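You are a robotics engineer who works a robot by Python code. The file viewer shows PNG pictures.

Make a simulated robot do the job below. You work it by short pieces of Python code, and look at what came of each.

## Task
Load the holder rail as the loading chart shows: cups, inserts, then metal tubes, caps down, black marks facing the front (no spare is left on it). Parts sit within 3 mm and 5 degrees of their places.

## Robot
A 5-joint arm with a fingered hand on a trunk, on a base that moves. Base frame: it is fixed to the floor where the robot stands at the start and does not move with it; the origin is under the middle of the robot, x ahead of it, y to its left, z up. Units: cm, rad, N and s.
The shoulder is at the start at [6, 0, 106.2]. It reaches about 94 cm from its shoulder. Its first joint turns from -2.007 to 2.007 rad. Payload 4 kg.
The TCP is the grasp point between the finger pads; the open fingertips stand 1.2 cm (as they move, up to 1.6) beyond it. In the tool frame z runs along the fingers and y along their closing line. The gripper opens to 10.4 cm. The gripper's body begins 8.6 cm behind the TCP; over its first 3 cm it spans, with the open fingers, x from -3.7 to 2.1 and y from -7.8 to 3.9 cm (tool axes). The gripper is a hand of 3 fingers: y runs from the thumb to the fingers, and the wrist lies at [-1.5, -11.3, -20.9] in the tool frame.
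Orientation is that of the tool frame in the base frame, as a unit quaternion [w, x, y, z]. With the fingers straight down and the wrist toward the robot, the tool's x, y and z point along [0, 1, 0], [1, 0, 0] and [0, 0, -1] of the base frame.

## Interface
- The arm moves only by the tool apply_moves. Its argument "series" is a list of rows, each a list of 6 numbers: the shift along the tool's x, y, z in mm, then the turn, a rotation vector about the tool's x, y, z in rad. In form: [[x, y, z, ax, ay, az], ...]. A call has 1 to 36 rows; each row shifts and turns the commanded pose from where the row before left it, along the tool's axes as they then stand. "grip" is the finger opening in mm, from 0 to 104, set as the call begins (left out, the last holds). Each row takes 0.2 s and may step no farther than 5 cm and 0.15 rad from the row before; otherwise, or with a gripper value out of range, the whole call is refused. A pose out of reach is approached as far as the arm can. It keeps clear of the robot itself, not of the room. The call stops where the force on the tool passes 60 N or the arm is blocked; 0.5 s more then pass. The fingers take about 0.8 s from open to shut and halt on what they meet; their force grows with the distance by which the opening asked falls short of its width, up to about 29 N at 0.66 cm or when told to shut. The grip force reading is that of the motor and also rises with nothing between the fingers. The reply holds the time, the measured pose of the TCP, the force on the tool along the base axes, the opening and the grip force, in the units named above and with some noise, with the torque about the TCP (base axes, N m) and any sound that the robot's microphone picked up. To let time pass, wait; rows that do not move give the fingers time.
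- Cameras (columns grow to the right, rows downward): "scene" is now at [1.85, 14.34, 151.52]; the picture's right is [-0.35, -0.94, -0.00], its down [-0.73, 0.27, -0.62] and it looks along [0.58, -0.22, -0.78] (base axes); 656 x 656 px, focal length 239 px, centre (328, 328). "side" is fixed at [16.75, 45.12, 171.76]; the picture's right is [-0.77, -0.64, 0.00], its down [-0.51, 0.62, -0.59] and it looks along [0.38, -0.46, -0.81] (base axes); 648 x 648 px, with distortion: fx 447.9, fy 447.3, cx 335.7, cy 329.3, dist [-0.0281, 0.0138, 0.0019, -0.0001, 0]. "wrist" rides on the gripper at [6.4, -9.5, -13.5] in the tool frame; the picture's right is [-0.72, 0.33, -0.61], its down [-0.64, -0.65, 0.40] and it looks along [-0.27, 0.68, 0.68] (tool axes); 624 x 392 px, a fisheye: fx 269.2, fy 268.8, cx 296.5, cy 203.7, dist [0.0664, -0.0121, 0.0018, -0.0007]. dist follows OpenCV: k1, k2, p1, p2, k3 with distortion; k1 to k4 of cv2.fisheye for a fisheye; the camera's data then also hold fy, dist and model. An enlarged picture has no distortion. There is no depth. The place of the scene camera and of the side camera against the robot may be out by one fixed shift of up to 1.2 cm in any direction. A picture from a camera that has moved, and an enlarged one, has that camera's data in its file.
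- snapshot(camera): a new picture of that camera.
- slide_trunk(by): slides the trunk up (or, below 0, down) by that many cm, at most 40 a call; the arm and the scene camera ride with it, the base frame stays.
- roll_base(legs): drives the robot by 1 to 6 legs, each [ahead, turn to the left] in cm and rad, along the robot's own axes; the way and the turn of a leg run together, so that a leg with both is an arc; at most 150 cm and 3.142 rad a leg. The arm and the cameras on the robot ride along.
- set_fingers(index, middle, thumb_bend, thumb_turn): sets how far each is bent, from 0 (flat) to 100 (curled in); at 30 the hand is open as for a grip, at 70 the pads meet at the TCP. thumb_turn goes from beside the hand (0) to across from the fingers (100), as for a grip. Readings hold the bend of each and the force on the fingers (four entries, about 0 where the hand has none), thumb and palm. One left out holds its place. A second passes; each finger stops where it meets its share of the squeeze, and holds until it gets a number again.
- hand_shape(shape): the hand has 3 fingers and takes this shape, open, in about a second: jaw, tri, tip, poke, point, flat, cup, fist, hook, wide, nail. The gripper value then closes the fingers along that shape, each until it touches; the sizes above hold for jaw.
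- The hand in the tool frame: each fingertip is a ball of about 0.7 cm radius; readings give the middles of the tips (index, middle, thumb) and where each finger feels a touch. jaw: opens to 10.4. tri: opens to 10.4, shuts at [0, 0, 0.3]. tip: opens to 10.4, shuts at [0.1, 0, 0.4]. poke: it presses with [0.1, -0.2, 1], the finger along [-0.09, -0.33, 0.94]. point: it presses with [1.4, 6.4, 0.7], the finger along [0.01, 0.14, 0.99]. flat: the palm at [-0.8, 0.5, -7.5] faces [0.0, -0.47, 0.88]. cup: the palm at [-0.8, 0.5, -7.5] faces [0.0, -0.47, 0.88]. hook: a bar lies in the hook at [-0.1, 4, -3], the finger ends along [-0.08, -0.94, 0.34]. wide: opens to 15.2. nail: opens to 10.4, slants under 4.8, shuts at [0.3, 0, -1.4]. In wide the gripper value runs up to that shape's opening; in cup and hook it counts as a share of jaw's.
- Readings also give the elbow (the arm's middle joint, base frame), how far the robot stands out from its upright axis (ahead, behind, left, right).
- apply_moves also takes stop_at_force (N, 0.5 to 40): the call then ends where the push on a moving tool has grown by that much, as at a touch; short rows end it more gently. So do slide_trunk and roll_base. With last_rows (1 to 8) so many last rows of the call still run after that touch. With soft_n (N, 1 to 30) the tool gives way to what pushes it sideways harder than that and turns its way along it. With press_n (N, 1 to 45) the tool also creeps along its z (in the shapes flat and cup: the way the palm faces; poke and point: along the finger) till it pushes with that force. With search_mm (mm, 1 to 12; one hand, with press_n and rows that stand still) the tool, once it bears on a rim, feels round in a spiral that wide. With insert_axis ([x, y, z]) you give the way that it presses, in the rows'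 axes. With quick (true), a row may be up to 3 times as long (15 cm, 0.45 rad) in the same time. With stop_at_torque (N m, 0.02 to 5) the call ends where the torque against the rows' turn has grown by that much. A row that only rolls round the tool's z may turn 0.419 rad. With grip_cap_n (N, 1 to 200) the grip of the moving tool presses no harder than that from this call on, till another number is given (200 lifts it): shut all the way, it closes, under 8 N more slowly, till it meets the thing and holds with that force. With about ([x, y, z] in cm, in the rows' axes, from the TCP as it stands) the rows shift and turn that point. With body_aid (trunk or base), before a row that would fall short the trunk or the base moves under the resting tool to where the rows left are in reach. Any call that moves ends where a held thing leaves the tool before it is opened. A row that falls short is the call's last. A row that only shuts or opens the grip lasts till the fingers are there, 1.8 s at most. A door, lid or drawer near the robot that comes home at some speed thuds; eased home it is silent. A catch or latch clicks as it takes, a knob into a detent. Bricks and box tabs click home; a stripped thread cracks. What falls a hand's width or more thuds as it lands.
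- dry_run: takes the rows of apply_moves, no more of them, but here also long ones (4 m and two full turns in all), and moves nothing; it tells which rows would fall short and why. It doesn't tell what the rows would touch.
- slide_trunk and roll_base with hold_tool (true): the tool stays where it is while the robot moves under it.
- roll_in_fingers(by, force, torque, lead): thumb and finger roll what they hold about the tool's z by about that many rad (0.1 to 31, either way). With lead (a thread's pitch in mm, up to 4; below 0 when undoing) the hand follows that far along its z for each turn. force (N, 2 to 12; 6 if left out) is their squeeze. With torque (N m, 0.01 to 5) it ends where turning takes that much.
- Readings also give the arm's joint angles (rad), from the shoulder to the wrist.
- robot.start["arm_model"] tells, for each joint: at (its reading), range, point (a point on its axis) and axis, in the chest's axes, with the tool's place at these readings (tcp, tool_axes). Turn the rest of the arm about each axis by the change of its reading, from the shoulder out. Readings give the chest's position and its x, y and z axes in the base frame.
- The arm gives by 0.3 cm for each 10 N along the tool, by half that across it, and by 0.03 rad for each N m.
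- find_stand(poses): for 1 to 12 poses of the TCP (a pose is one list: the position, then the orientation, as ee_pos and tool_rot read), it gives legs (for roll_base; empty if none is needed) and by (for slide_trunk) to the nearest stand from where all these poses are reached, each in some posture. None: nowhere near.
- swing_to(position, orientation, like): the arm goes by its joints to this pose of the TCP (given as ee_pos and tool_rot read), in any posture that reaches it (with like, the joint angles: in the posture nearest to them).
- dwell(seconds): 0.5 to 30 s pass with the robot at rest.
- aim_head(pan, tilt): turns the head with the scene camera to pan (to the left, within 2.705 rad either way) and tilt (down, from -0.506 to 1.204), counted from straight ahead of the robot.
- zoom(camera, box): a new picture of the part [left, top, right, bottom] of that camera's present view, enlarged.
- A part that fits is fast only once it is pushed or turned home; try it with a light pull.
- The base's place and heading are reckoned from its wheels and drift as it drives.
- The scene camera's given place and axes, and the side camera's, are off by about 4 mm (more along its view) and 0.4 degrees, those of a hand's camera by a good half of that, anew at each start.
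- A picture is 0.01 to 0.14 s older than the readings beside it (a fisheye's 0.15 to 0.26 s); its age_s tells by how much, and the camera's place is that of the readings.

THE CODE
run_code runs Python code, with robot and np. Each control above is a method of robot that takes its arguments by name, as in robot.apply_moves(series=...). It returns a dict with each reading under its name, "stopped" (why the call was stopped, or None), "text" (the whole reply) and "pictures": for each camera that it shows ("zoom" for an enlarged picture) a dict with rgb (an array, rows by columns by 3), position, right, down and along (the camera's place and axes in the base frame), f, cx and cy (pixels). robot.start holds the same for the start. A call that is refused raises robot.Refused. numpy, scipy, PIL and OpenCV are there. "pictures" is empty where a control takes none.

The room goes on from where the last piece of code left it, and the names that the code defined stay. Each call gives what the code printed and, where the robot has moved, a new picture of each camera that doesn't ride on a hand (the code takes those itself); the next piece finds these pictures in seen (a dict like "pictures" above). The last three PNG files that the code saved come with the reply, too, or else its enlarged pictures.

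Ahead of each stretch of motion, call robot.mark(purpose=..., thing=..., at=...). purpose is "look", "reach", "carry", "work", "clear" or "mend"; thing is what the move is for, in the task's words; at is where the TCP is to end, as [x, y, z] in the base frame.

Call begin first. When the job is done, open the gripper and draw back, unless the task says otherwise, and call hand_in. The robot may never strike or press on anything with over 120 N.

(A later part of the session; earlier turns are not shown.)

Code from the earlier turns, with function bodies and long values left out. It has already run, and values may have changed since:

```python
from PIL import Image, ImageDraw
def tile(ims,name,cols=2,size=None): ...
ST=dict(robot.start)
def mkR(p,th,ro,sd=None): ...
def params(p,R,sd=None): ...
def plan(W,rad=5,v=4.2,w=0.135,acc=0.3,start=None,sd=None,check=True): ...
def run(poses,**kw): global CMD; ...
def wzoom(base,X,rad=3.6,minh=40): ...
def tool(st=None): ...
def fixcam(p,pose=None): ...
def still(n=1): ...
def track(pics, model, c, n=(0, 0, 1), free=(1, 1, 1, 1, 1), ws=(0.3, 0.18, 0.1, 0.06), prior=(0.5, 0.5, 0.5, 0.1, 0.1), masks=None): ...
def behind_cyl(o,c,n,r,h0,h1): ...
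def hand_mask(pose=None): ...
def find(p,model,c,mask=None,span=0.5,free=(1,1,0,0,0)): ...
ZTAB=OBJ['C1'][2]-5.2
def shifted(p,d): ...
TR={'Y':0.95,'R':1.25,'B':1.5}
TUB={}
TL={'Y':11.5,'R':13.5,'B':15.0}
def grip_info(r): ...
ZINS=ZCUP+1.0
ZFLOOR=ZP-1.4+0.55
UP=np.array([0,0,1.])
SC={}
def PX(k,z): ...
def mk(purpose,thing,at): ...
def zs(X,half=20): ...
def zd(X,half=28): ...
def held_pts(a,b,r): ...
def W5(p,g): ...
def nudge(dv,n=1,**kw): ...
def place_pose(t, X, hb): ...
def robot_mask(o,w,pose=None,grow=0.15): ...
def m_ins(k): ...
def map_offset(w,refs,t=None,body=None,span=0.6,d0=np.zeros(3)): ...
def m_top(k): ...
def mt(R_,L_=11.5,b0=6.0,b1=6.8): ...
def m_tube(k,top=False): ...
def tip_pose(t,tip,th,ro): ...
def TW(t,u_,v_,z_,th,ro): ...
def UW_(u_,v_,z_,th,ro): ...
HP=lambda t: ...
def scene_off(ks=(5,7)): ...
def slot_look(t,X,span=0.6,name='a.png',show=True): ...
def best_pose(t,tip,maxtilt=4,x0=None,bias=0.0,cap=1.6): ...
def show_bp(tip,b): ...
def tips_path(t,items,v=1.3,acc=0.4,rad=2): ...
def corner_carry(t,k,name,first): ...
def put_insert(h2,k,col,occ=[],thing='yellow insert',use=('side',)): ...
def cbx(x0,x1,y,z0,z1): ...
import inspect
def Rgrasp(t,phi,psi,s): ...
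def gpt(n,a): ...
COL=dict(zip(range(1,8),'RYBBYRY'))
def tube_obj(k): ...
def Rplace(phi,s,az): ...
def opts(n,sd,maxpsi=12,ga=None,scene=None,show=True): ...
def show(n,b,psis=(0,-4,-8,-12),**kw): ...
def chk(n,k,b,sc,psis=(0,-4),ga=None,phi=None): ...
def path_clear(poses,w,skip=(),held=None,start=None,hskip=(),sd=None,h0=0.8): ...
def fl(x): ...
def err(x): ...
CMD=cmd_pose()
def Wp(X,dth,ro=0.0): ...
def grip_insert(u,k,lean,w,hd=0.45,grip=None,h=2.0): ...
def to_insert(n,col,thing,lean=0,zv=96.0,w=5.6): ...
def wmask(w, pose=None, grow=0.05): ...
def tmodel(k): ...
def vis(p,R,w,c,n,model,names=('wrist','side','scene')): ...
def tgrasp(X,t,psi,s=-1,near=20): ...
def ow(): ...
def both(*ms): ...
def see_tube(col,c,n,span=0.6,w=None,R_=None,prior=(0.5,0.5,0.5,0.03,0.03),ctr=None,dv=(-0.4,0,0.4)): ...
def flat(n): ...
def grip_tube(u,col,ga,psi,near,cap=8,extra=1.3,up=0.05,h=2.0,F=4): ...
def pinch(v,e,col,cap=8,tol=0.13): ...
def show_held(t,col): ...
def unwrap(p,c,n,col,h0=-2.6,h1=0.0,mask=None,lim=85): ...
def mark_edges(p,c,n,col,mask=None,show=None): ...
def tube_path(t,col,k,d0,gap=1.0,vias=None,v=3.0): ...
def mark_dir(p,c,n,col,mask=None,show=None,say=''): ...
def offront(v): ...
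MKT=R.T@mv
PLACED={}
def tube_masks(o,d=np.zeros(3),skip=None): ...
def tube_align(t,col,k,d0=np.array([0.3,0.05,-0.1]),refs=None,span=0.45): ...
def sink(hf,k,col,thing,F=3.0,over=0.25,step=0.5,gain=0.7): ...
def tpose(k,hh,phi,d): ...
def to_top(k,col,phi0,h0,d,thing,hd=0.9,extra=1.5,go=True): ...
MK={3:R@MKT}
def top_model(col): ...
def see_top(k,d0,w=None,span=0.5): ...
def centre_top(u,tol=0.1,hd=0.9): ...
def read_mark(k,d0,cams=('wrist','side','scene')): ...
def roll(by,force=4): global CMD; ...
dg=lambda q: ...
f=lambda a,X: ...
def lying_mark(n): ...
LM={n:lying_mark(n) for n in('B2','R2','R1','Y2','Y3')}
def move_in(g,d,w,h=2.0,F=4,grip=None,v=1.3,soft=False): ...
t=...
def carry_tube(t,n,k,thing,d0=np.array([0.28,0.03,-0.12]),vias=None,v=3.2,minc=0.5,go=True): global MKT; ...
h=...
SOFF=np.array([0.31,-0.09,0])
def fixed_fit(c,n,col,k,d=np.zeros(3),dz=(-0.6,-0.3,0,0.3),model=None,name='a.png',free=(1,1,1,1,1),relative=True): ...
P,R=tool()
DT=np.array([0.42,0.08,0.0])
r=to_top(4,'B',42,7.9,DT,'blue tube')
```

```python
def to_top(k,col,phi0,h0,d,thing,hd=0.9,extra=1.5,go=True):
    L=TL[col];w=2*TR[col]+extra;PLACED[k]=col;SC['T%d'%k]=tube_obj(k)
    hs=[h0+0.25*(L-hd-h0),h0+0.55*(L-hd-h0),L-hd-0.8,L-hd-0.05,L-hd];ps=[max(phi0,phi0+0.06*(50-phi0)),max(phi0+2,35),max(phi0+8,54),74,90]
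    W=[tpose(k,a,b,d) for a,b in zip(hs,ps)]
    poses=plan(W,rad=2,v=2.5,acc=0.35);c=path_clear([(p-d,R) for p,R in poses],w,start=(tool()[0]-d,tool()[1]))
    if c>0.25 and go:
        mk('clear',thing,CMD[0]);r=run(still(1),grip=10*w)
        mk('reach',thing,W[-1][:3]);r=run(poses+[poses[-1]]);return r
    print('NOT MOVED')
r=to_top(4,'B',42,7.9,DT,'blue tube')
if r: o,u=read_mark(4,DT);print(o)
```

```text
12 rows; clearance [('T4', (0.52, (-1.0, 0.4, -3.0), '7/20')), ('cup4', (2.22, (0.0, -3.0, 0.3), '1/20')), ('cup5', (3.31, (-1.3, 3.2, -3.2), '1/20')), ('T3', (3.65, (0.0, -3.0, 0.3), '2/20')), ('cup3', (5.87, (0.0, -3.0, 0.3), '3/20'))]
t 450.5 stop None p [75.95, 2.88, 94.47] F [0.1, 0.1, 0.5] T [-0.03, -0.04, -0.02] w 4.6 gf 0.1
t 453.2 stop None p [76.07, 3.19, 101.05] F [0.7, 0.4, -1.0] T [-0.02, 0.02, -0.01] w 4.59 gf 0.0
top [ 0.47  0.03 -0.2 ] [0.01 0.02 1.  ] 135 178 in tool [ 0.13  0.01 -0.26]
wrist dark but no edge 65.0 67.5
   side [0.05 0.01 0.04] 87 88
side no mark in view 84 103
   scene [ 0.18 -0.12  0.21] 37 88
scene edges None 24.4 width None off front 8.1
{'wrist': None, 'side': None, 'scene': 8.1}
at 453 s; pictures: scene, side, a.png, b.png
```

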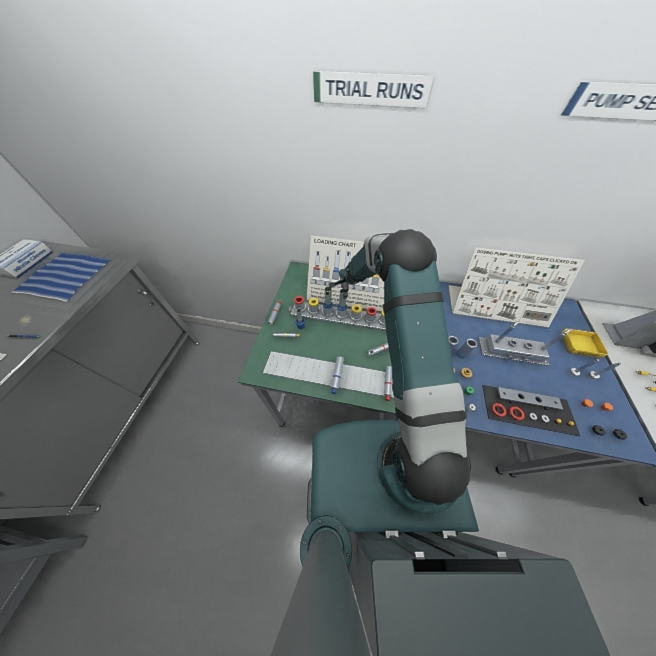

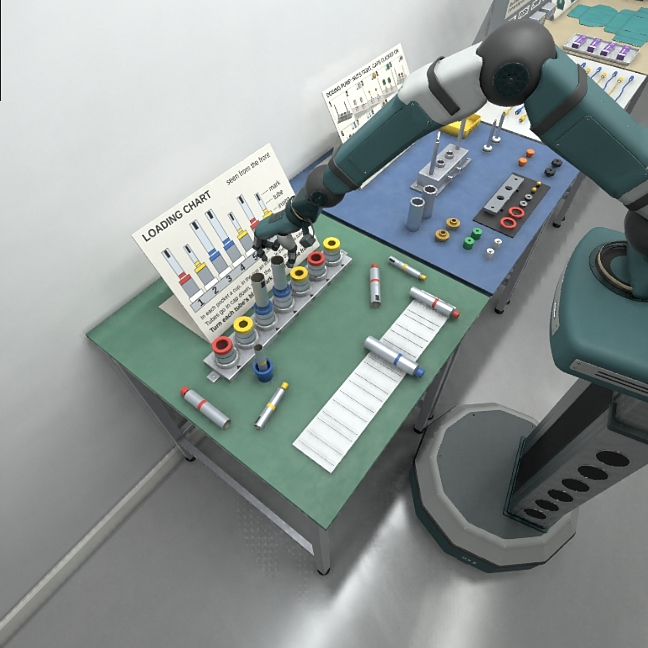

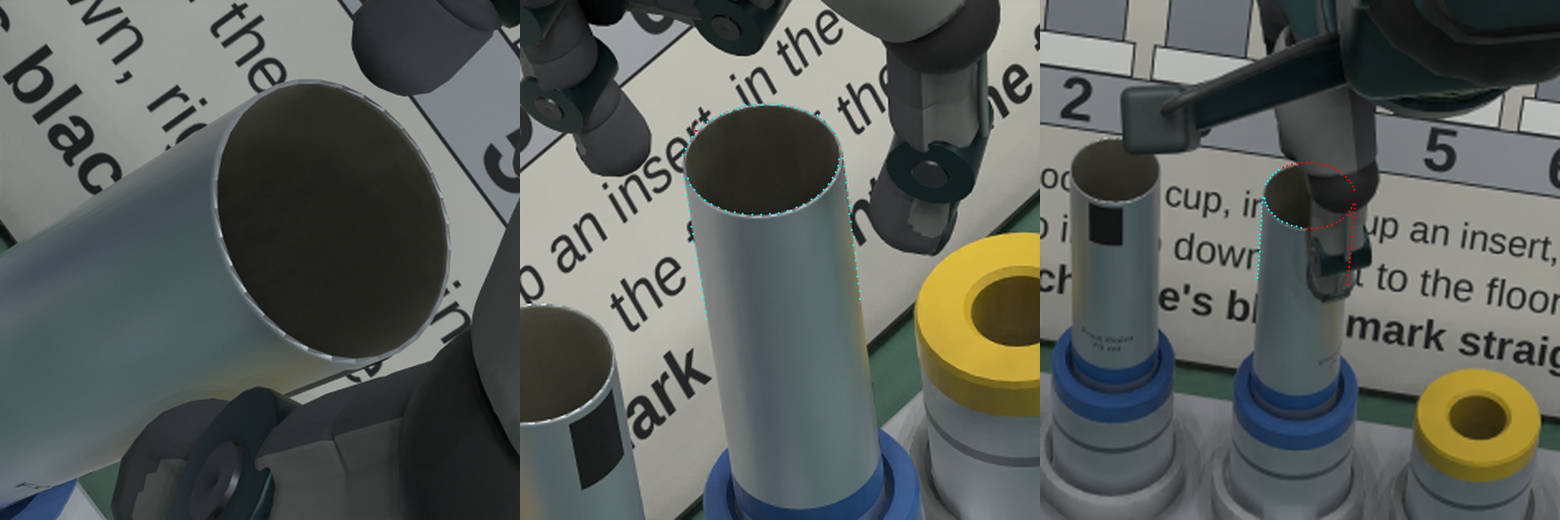

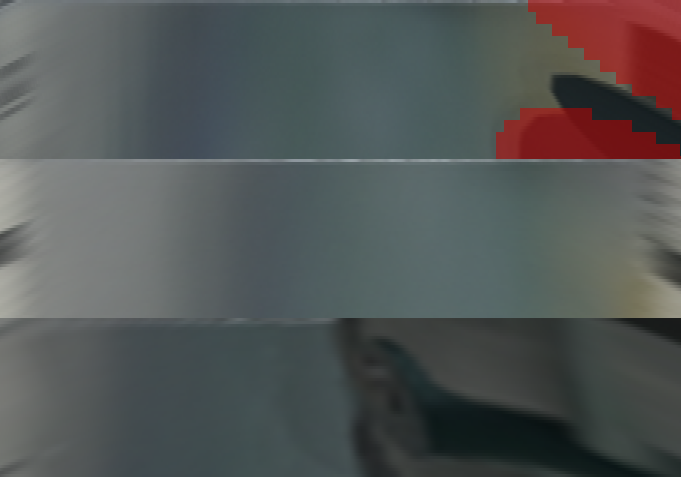

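```python
def centre_top(u,tol=0.14,hd=0.9):
    P,R=tool();e=u['c']-[0,0,hd]-(P+R@np.array([0.0,0.08,0.36]));e[2]=e[2] if abs(e[2])>0.22 else 0
    if np.linalg.norm(e)>tol: nudge(e,1)
mk('work','blue tube',CMD[0]);centre_top(u)
r=roll(np.radians(73.5)/1.55)
o,u=read_mark(4,DT,cams=('wrist','side'));print(o)
```

```text
t 453.7 stop None p [76.16, 3.41, 100.6] F [0.1, 0.5, -0.5] T [-0.01, 0.02, 0.03] w 4.59 gf 0.0
t 461.3 asked 0.83 rolled 0.785 strokes 2 stop None F [0.11, 0.01, 0.14] w 3.23
[[0.58, 2.29, 0.36], [-0.85, -0.29, -4.72], [-0.62, -2.38, 0.3]] [0.1, 0.0, 0.0, 0.0, 0.0, 0.1] None
top [ 0.4   0.01 -0.05] [0.01 0.01 1.  ] 131 178 in tool [-0.   -0.03 -0.71]
wrist edges -7.2 37.4 width 44.6 off front 0.5
   side [ 0.    0.06 -0.06] 77 88
side edges 19.0 63.1 width 44.1 off front -1.8
{'wrist': 0.5, 'side': -1.8}
at 461 s; pictures: scene, side, a.png, b.png
```

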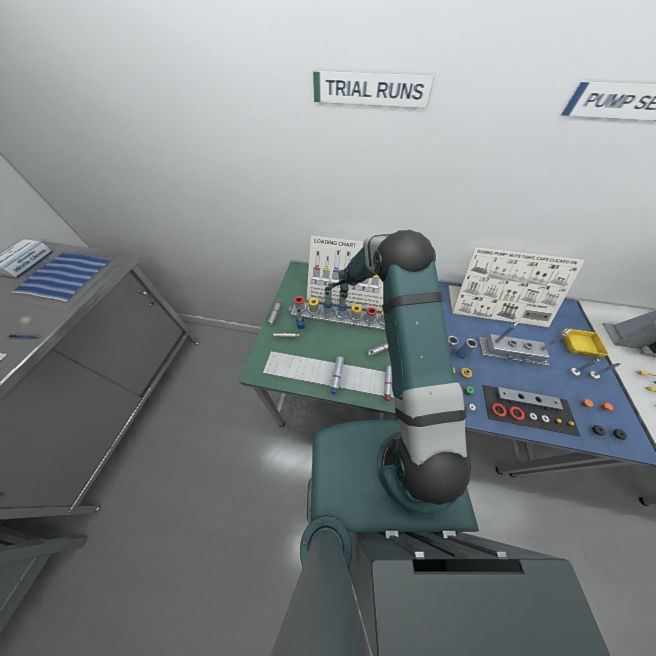

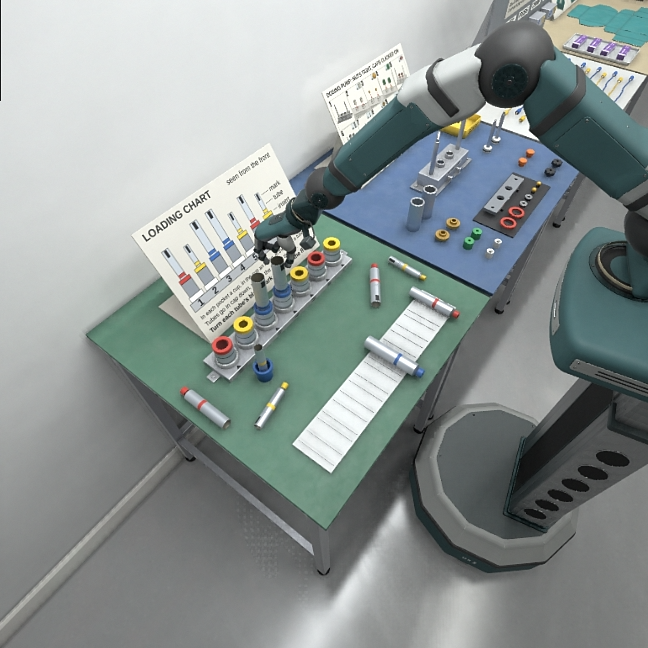

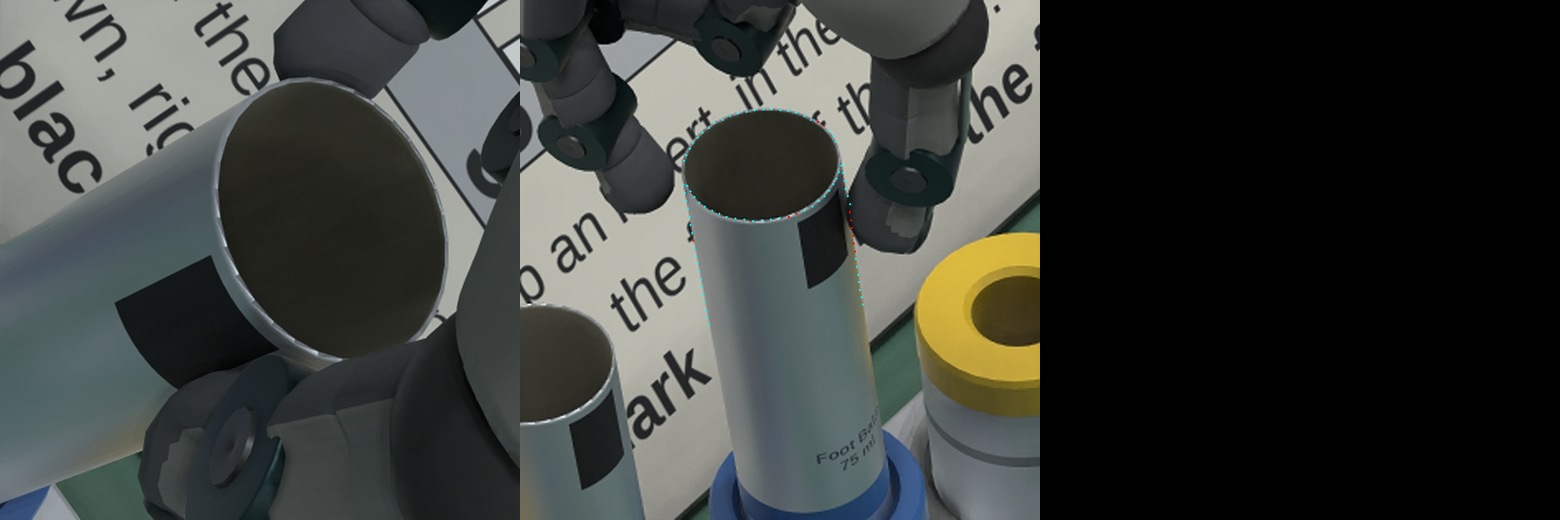

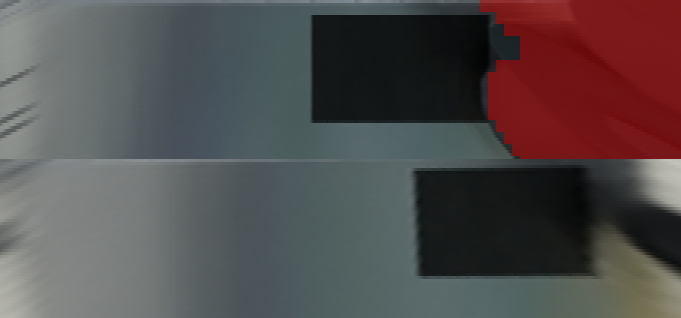

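```python
MK[4]=-0.5
def to_tube(n,ga,psi,near,thing,vias=None,d=np.array([0.2,0.0,-0.05]),extra=1.3,go=True):
    T=TUB[n];col=n[0];g=tgrasp(gpt(n,ga)+d,T['t'],psi,near=near);p0=CMD[0];th,ro,_=params(*CMD);w=2*TR[col]+extra
    f=lambda a,X:[*X,th+a*(g['th']-th),ro+a*(g['ro']-ro)];dh=np.r_[(g['p']-p0)[:2],0]
    W=vias(f,p0,g) if vias else [f(0,p0+[0,0,3.2]),f(0.35,p0+0.55*dh+[0,0,2.5]),f(0.9,g['p']+8*g['d'])]
    poses=plan(W+[W5(g['p']+3.0*g['d'],g)],v=4,rad=4,w=0.14);wo=max(w,ow()+1.0) if PLACED else w
    print('phi %.1f'%g['phi'],dg(g['q']));c=path_clear(poses,wo)
    if c>0.3 and go:
        mk('reach',thing,g['p']);r=run(poses+[poses[-1]],grip=10*wo)
        u=see_tube(col,T['end']+d,-T['t']);print(u['c']-T['end'],u['n'].round(3),u['good'],u['tot']);Image.fromarray(u['ims'][0]).save('a.png');return u
    print('NOT MOVED')
u=to_tube('R2',7.3,0,25,'red tube')
```

```text
phi 25.5 [ 62. 121. -47. -38.]
12 rows; clearance [('T4', (0.28, (0.0, -2.8, 0.3), '1/36')), ('R2', (2.0, (0.0, -2.8, 0.3), '36/36')), ('table', (3.45, (0.1, 2.8, 0.4), '36/36')), ('T3', (4.0, (0.2, 3.2, -0.2), '1/36')), ('R3', (5.36, (0.0, -3.5, -1.4), '36/36')), ('rail', (7.22, (0.1, 2.8, 0.4), '36/36'))]
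NOT MOVED
at 461 s; pictures: none, as the robot has not moved
```

```python
exec(inspect.getsource(to_tube).replace('if c>0.3 and go','if c>0.12 and go'))
u=to_tube('R2',7.3,0,25,'red tube')
w=u['w'];T=TUB['R2']
for R_ in (1.27,1.25,1.23):
    u_=see_tube('R',T['end']+[0.2,0,0],-T['t'],w=w,R_=R_);print(R_,u_['c']-T['end'],u_['n'].round(3),u_['good'],'z-r',u_['c'][2]-6*u_['n'][2]-R_-ZTAB)
d,im2=map_offset(w,[(PX(j,ZINS),m_ins(COL[j])[:4],[]) for j in (5,6,7)]);print(d)
```

```text
phi 25.5 [ 62. 121. -47. -38.]
12 rows; clearance [('T4', (0.28, (0.0, -2.8, 0.3), '1/36')), ('R2', (2.0, (0.0, -2.8, 0.3), '36/36')), ('table', (3.45, (0.1, 2.8, 0.4), '36/36')), ('T3', (4.0, (0.2, 3.2, -0.2), '1/36')), ('R3', (5.36, (0.0, -3.5, -1.4), '36/36')), ('rail', (7.22, (0.1, 2.8, 0.4), '36/36'))]
t 464.4 stop None p [64.15, -17.64, 88.67] F [-0.3, -0.5, 0.5] T [-0.03, 0.0, -0.03] w 3.98 gf 0.1
[ 0.2   0.05 -0.18] [-0.61  0.79 -0.01] 191 218
1.27 [ 0.32  0.06 -0.32] [-0.61  0.79 -0.02] 192 z-r -0.22213556745433038
1.25 [ 0.21  0.05 -0.19] [-0.61  0.79 -0.01] 191 z-r -0.1213569011045621
1.23 [ 0.08  0.03 -0.04] [-0.62  0.78 -0.  ] 192 z-r -0.01643186275715891
  ref [71.42 -8.17 91.94] [ 0.25  0.28 -0.17] 170 170
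  ref [ 71.75 -14.74  91.94] [ 0.15  0.23 -0.12] 26 170
  ref [ 72.07 -21.31  91.94] [-0.6 -0.6 -0.3] 0 170
[ 0.24  0.28 -0.16]
at 464 s; pictures: scene, side, a.png
```

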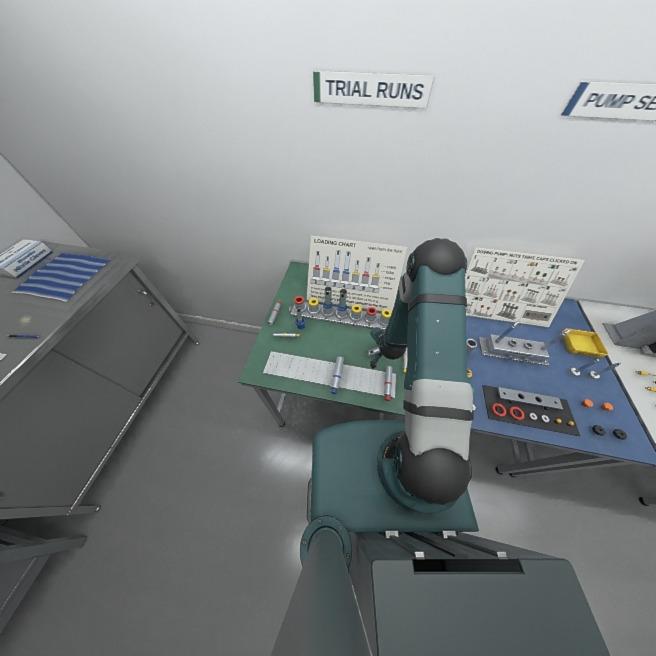

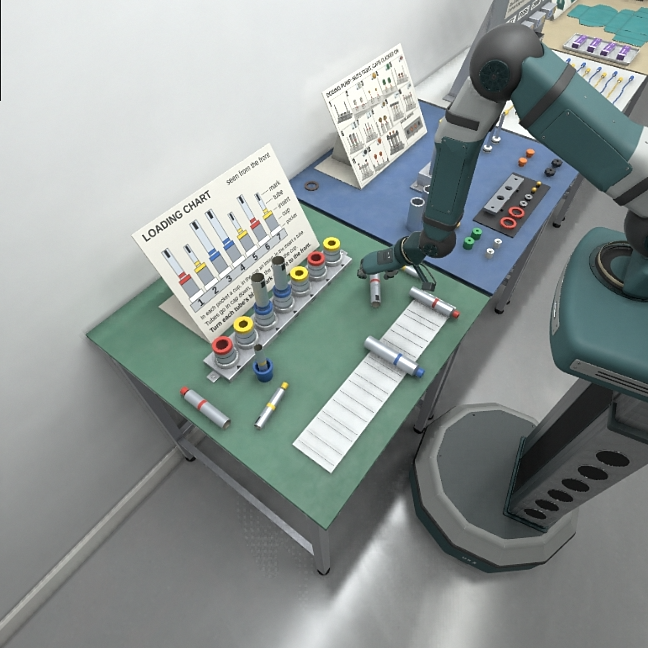

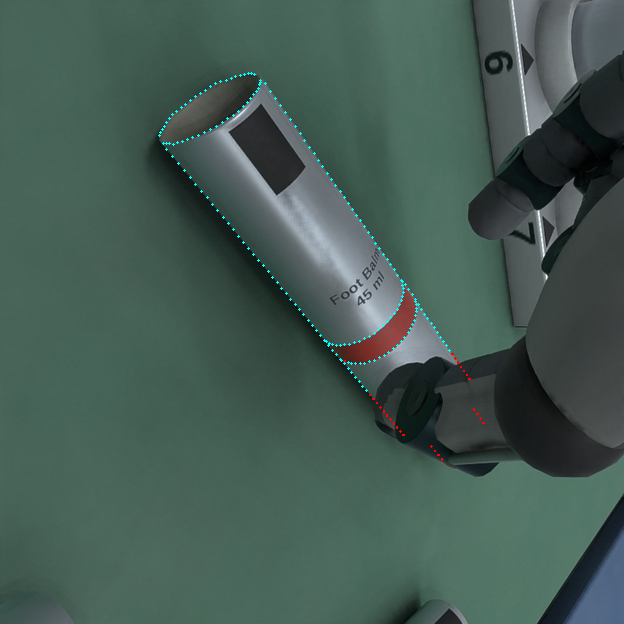

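```python
def held_mark(t,n):
    q=fixcam(wzoom(t['w'],t['c']-1.2*t['n'],2.6));v=mark_dir(q,t['c'],t['n'],n[0],hand_mask(),None,'wrist')
    if v is not None: print('mark moved by %.1f'%np.degrees(np.arccos(np.clip(v@LM[n],-1,1))) if LM.get(n) is not None else '');LM[n]=v
def held_ok(t):
    f=ST['finger forces'];tp=np.array(ST['fingertips']);m=(tp[0]+tp[2])/2;a=t['ct']+t['nt']*((m-t['ct'])@t['nt']);dn=np.cross([0,1,0],t['nt']);dn*=np.sign(dn[2])
    return min(f[0],f[4])>3 and -0.35<(a-m)@dn<0.18
v,e,r=grip_tube(u,'R',7.3,0,25,up=0.03)
if not r['stopped'] and np.linalg.norm(e)<0.5:
    t=pinch(v,e,'R');held_mark(t,'R2')
    if held_ok(t):
        r=carry_tube(t,'R2',6,'red tube')
        if r: h=tube_align(t,'R',6,refs=[4,5,6,7])
```

```text
phi 25 th 136 ro -38 [  6.  62.   0. 121.   0. -47. -38.]
4 rows; clearance [('R2', (0.41, (0.0, -2.6, 0.3), '4/4')), ('table', (0.41, (0.1, 2.6, 0.4), '4/4')), ('R3', (4.63, (0.0, -3.4, -1.3), '4/4')), ('mat', (6.31, (0.0, -3.4, -1.3), '4/4')), ('rail', (6.87, (0.4, 3.6, -1.1), '2/4'))]
t 466.0 stop None p [64.05, -17.65, 85.69] F [0.8, 0.2, 0.3] T [0.01, -0.01, 0.0] w 3.77 gf 0.0
to go (tool) [0.11 0.02 0.25] 137 218
t 466.7 stop None p [64.11, -17.83, 85.52] F [0.8, 0.2, 0.7] T [0.0, 0.01, -0.01] w 2.23 gf 0.0
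t 467.3 stop None p [64.11, -17.83, 85.51] F [-0.2, 0.1, 0.3] T [0.01, -0.01, -0.01] w 1.89 gf 7.8
[[0.03, 1.57, 0.43], [-0.96, -0.44, -4.95], [0.0, -1.87, 0.34]] [7.1, 0.0, 0.0, 0.1, 7.0, 0.0] [[-0.07, 1.19, 0.4], None, [-0.02, -1.27, 0.32]]
held: dir [ 0.9   0.01 -0.43] phi 25.4 from cap 7.16 axis beyond tips -0.17, y 0.18 113 218
wrist edges 7.6 52.3 width 44.8 off front 34.3
mark moved by 1.4
19 rows; clearance [('table', (0.85, (0.1, 2.0, 0.4), '1/34')), ('held-cup6', (0.88, '34/34')), ('held-cup7', (2.38, '31/34')), ('held-cup5', (3.27, '34/34')), ('held-Y3', (3.76, '2/34')), ('held-rail', (5.1, '2/34'))]
lowest 4.02 mark will be off 30.5 [109.76  73.71]
t 471.6 stop None p [77.51, -9.93, 100.41] F [-0.3, 0.5, -0.5] T [0.0, 0.0, 0.02] w 1.9 gf 7.8
[[0.07, 1.54, 0.38], [-0.81, -0.31, -5.92], [0.06, -1.8, 0.28]] [7.6, 0.1, 0.1, 0.0, 7.6, 0.0] [[0.15, 1.13, 0.44], None, [0.01, -1.22, 0.34]]
  ref 4 [ 0.14 -0.08 -0.3 ] 33 85
  ref 5 [ 0.07  0.04 -0.19] 165 170
hand camera: d [ 0.07  0.04 -0.19] axis [-0.03 -0.05  1.  ] 113 err [-0.64 -0.39 -1.13]
   side insert seen off [-0.06  0.05  0.  ] 126
   scene insert seen off [0.19 0.01 0.  ] 124
all: axis [-0.06 -0.06  1.  ] 362 654 err [-0.72 -0.44 -1.15] | fixed only: axis [-0.06 -0.06  1.  ] err [-0.71 -0.45 -1.13]
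held: dir [ 0.87  0.01 -0.5 ] phi 29.9 from cap 7.24 axis beyond tips -0.13, y 0.19 362 654
at 472 s; pictures: scene, side, b.png, a.png
```

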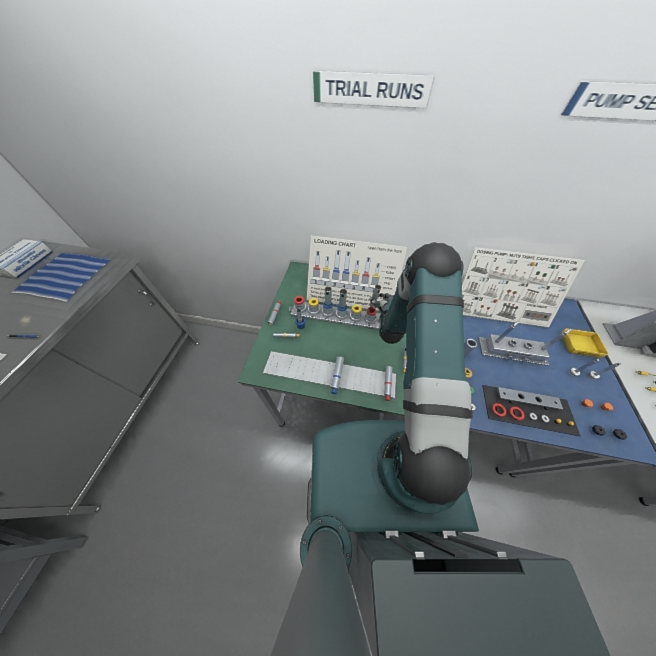

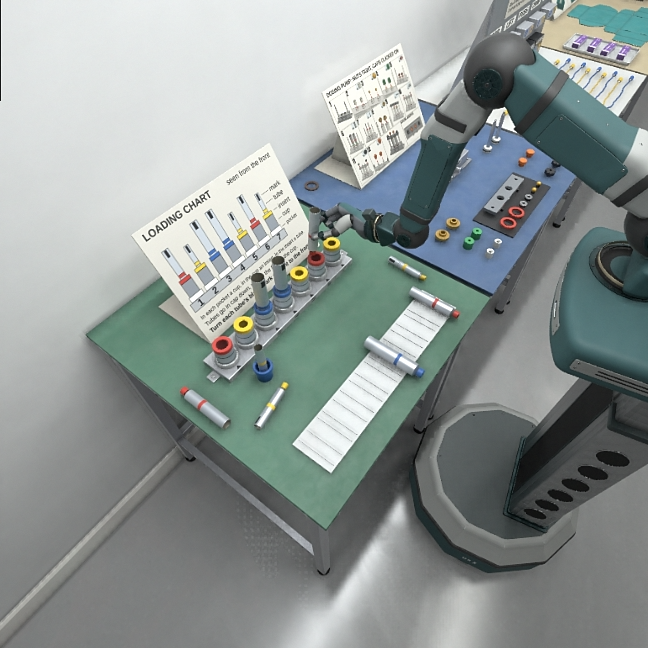

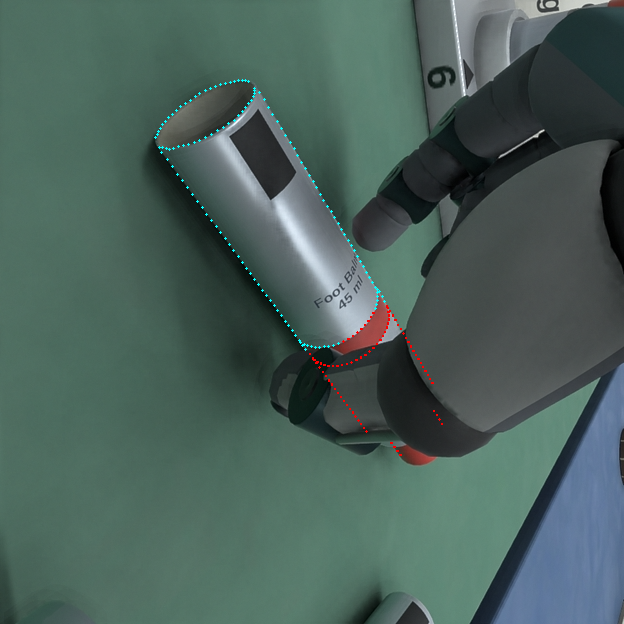

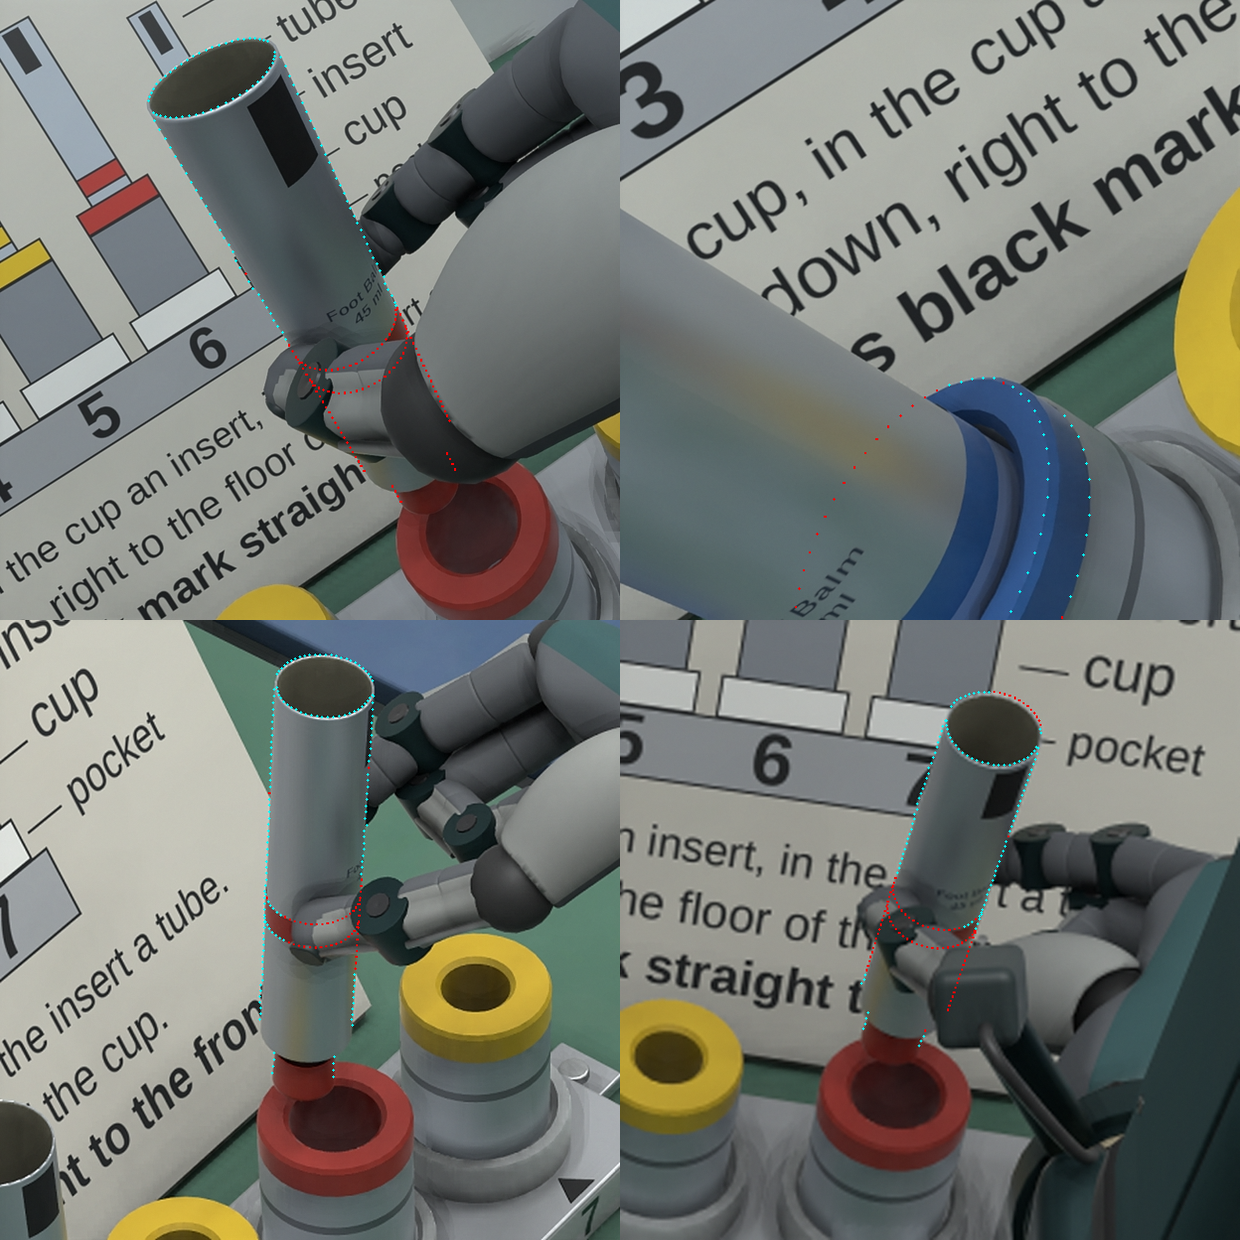

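```python
def correct(h,target,hb,gap,n=2):
    P,R=tool();bias=CMD[0]-P
    gp=place_pose(h,np.array(target)+h['d']+[0,0,gap],hb);th,ro,_=params(*CMD)
    tm,rm,_=params(P,R);A=np.r_[CMD[0],th,ro];B=np.r_[gp['p']+bias,gp['th']+th-tm,gp['ro']+ro-rm]
    X=[A+(B-A)*np.array([min(1,1.4*k/n)]*2+[k/n]+[min(1,1.4*k/n)]*2) for k in range(1,n+1)]
    return run([(x[:3],mkR(x[:3],x[3],x[4])) for x in X+[X[-1]]])
def put_tube(h,k,col,thing):
    L=TL[col]
    if np.hypot(*h['n'][:2])>0.02 or np.hypot(*h['err'][:2])>0.3:
        correct(h,PX(k,ZINS),-L,-0.1,n=3);h=tube_align(h,col,k,d0=h['d'],refs=[j for j in range(k-2,k+2) if 1<=j<=7])
    if np.hypot(*h['n'][:2])>0.03 or np.hypot(*h['err'][:2])>0.3: print('NOT LOWERED');return h,None
    r=sink(h,k,col,thing,gain=0.85)
    if r: fixed_fit(PX(k,ZFLOOR+L),UP,col,k,h['d'],free=(1,1,1,0,0),name='b.png')
    return h,r
h,r=put_tube(h,6,'R','red tube')
```

```text
t 472.5 stop None p [77.3, -9.96, 99.24] F [-0.8, -0.3, -0.1] T [0.01, 0.01, -0.05] w 1.9 gf 7.9
  ref 4 [-0.01 -0.24 -0.42] 56 85
  ref 5 [ 0.02 -0.04 -0.47] 165 170
hand camera: d [ 0.02 -0.06 -0.46] axis [0.03 0.   1.  ] 113 err [ 0.04  0.07 -0.13]
   side insert seen off [-0.06  0.05  0.  ] 104
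   scene insert seen off [0.2  0.01 0.  ] 105
all: axis [-0.  0.  1.] 324 654 err [-0.11  0.06 -0.2 ] | fixed only: axis [ 0.01 -0.01  1.  ] err [ 0.   -0.05  0.01]
held: dir [ 0.86  0.   -0.5 ] phi 30.1 from cap 7.19 axis beyond tips -0.14, y 0.28 324 654
13 rows; clearance [('cup6', (0.25, (0.0, -2.0, 0.3), '13/13')), ('cup7', (0.72, (-1.3, 3.2, -3.2), '13/13')), ('cup5', (2.53, (0.0, -2.0, 0.3), '13/13')), ('P6', (5.05, (0.0, -2.0, 0.3), '13/13')), ('T4', (9.54, (0.0, -2.0, 0.3), '1/13'))]
t 475.8 stop stopped in row 13: the force on the tool changed by as much as was asked; the commanded pose now lies on the row's line, as far along as the tool got p [76.99, -9.94, 93.49] F [0.3, 0.0, 0.9] T [0.01, 0.04, -0.02] w 1.76 gf 7.5
[[0.09, 1.49, 0.4], [-0.81, -0.31, -5.92], [0.08, -1.89, 0.28]] [6.8, 0.0, 0.0, 0.0, 6.9, 0.0] [[0.04, 1.13, 0.44], None, [0.12, -1.32, 0.31]]
went down 5.56 of 5.85
   side insert seen off [-0.07  0.07  0.  ] 72
   scene insert seen off [-0.15  0.1   0.  ] 20
fixed: axis [0. 0. 1.] 213 436 top [-0.14  0.11  0.17] err [ 0.14 -0.11  5.48]
at 476 s; pictures: scene, side, a.png, b.png
```

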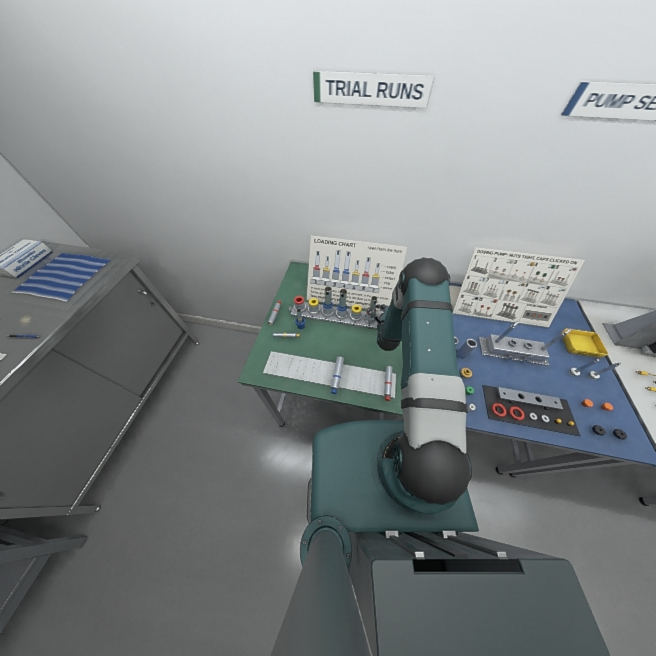

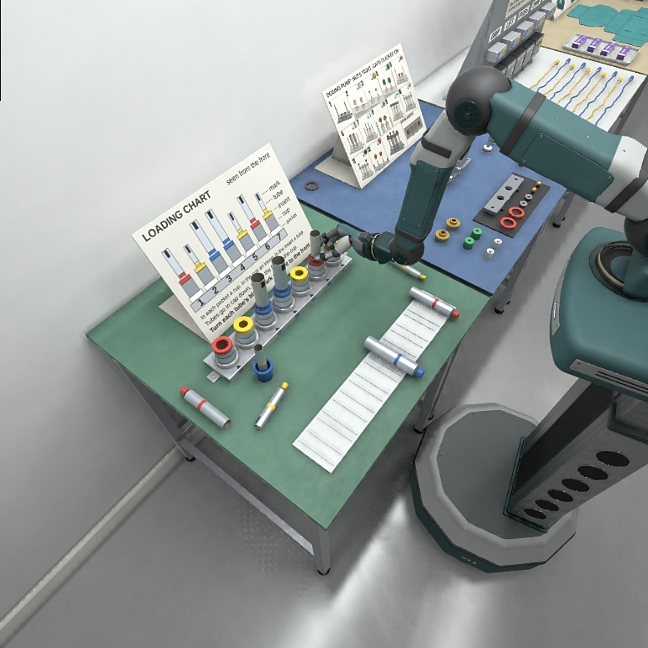

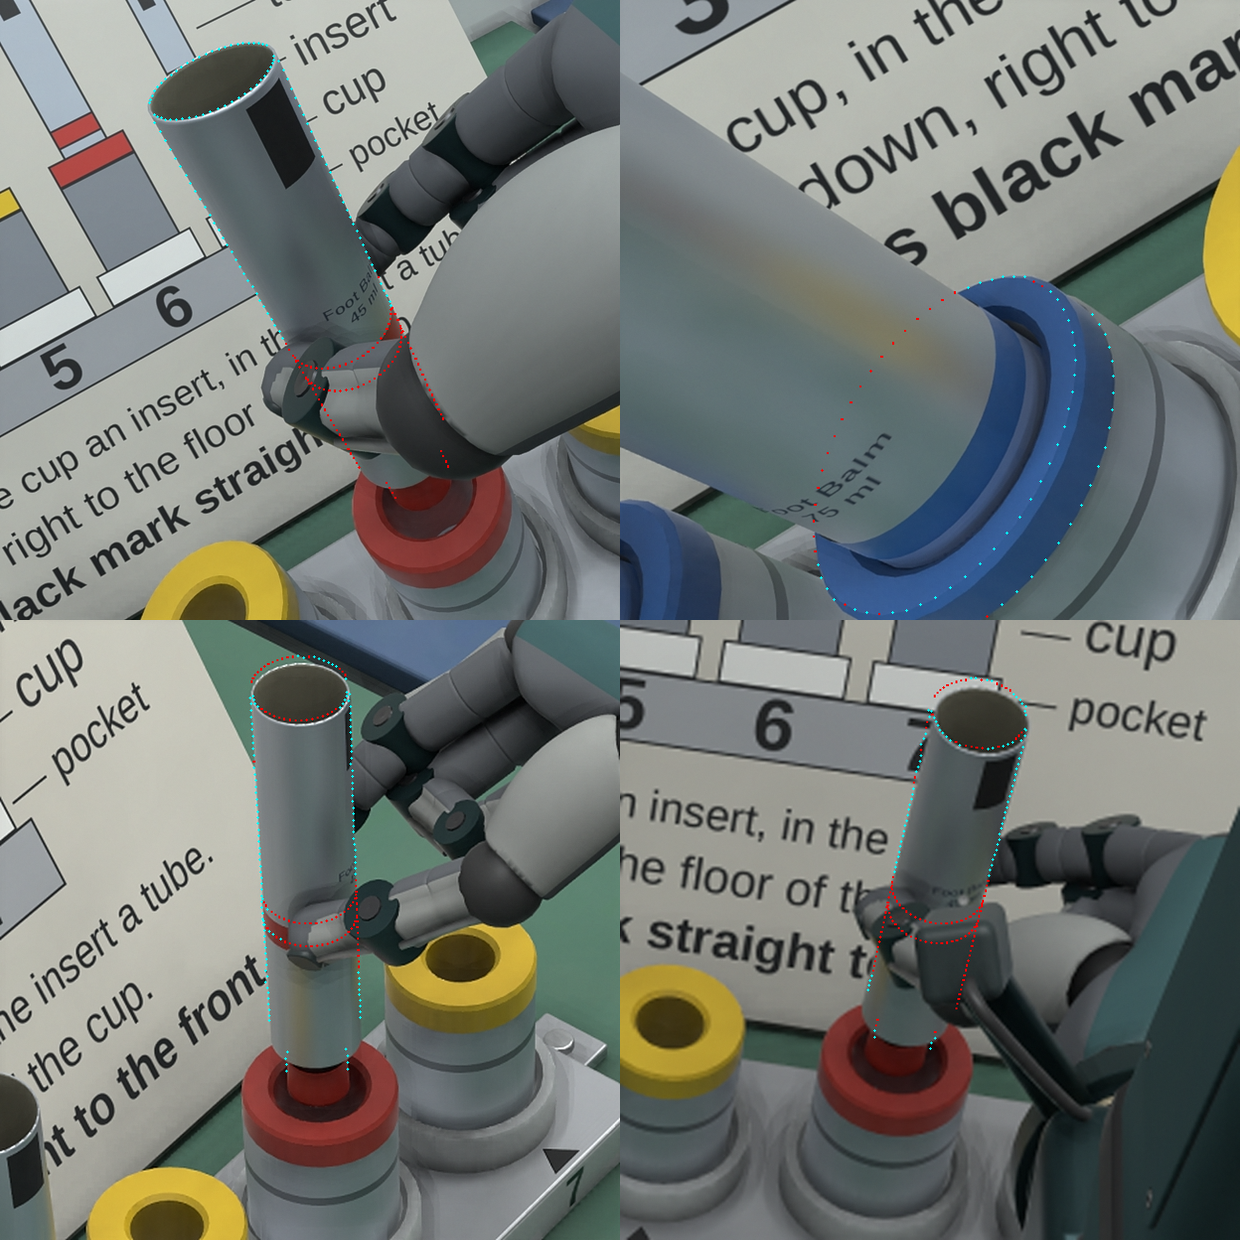

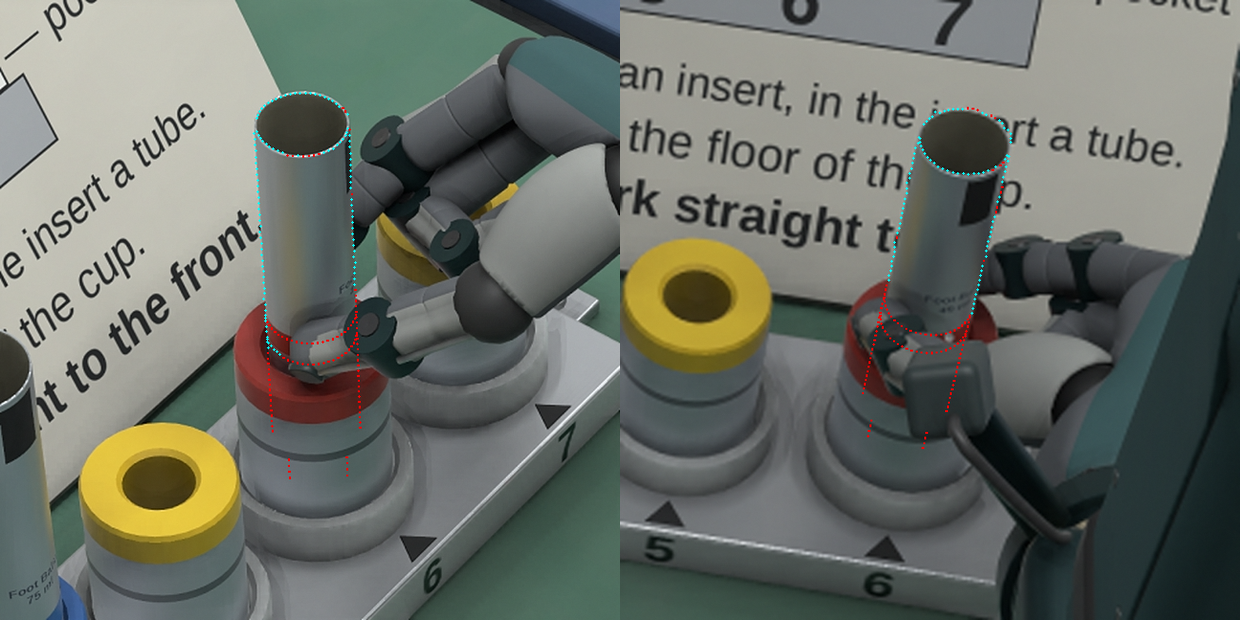

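```python
exec(inspect.getsource(to_top).replace("poses+[poses[-1]]","poses+[poses[-1]]*2").replace('if c>0.25 and go','if c>0.15 and go'))
P,R=tool();MK[6]=offront(R@MKT);print(MK[6])
q=shifted(zs(PX(6,ZFLOOR+12),12),SOFF);m=top_model('R')[:2]+[('sil',1.25,-4,-0.2)];f=track(q,m,PX(6,ZFLOOR+13.5),UP,free=(1,1,0,0,0),ws=(0.25,0.12,0.06,0.04));mark_dir(q,f['c'],UP,'R',None,None,'scene')
DT=np.array([0.3,0.08,-0.15])
r=to_top(6,'R',30,7.2,DT,'red tube')
if r: o,u=read_mark(6,DT,cams=('wrist','side'));print(o)
```

```text
31.65353504325483
scene edges 15.6 57.9 width 42.4 off front 32.5
14 rows; clearance [('T6', (0.58, (0.1, 2.7, 0.4), '1/24')), ('cup6', (1.35, (0.0, -2.7, 0.3), '1/24')), ('cup7', (1.74, (-1.3, 3.2, -3.2), '1/24')), ('cup5', (2.81, (0.0, -2.7, 0.3), '1/24'))]
t 477.2 stop None p [77.01, -9.94, 93.49] F [-0.5, 0.0, 0.2] T [0.02, 0.0, -0.05] w 3.89 gf 0.0
t 480.5 stop None p [77.78, -9.8, 99.23] F [0.2, 0.2, 0.1] T [0.01, 0.0, 0.03] w 3.87 gf 0.1
top [ 0.11  0.07 -0.06] [0.01 0.   1.  ] 113 162 in tool [ 0.19 -0.25 -0.61]
wrist edges 37.7 None width None off front 33.8
   side [-0.03  0.02 -0.05] 82 88
side edges 61.7 None width None off front 34.0
{'wrist': 33.8, 'side': 34.0}
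at 481 s; pictures: scene, side, a.png, b.png
```

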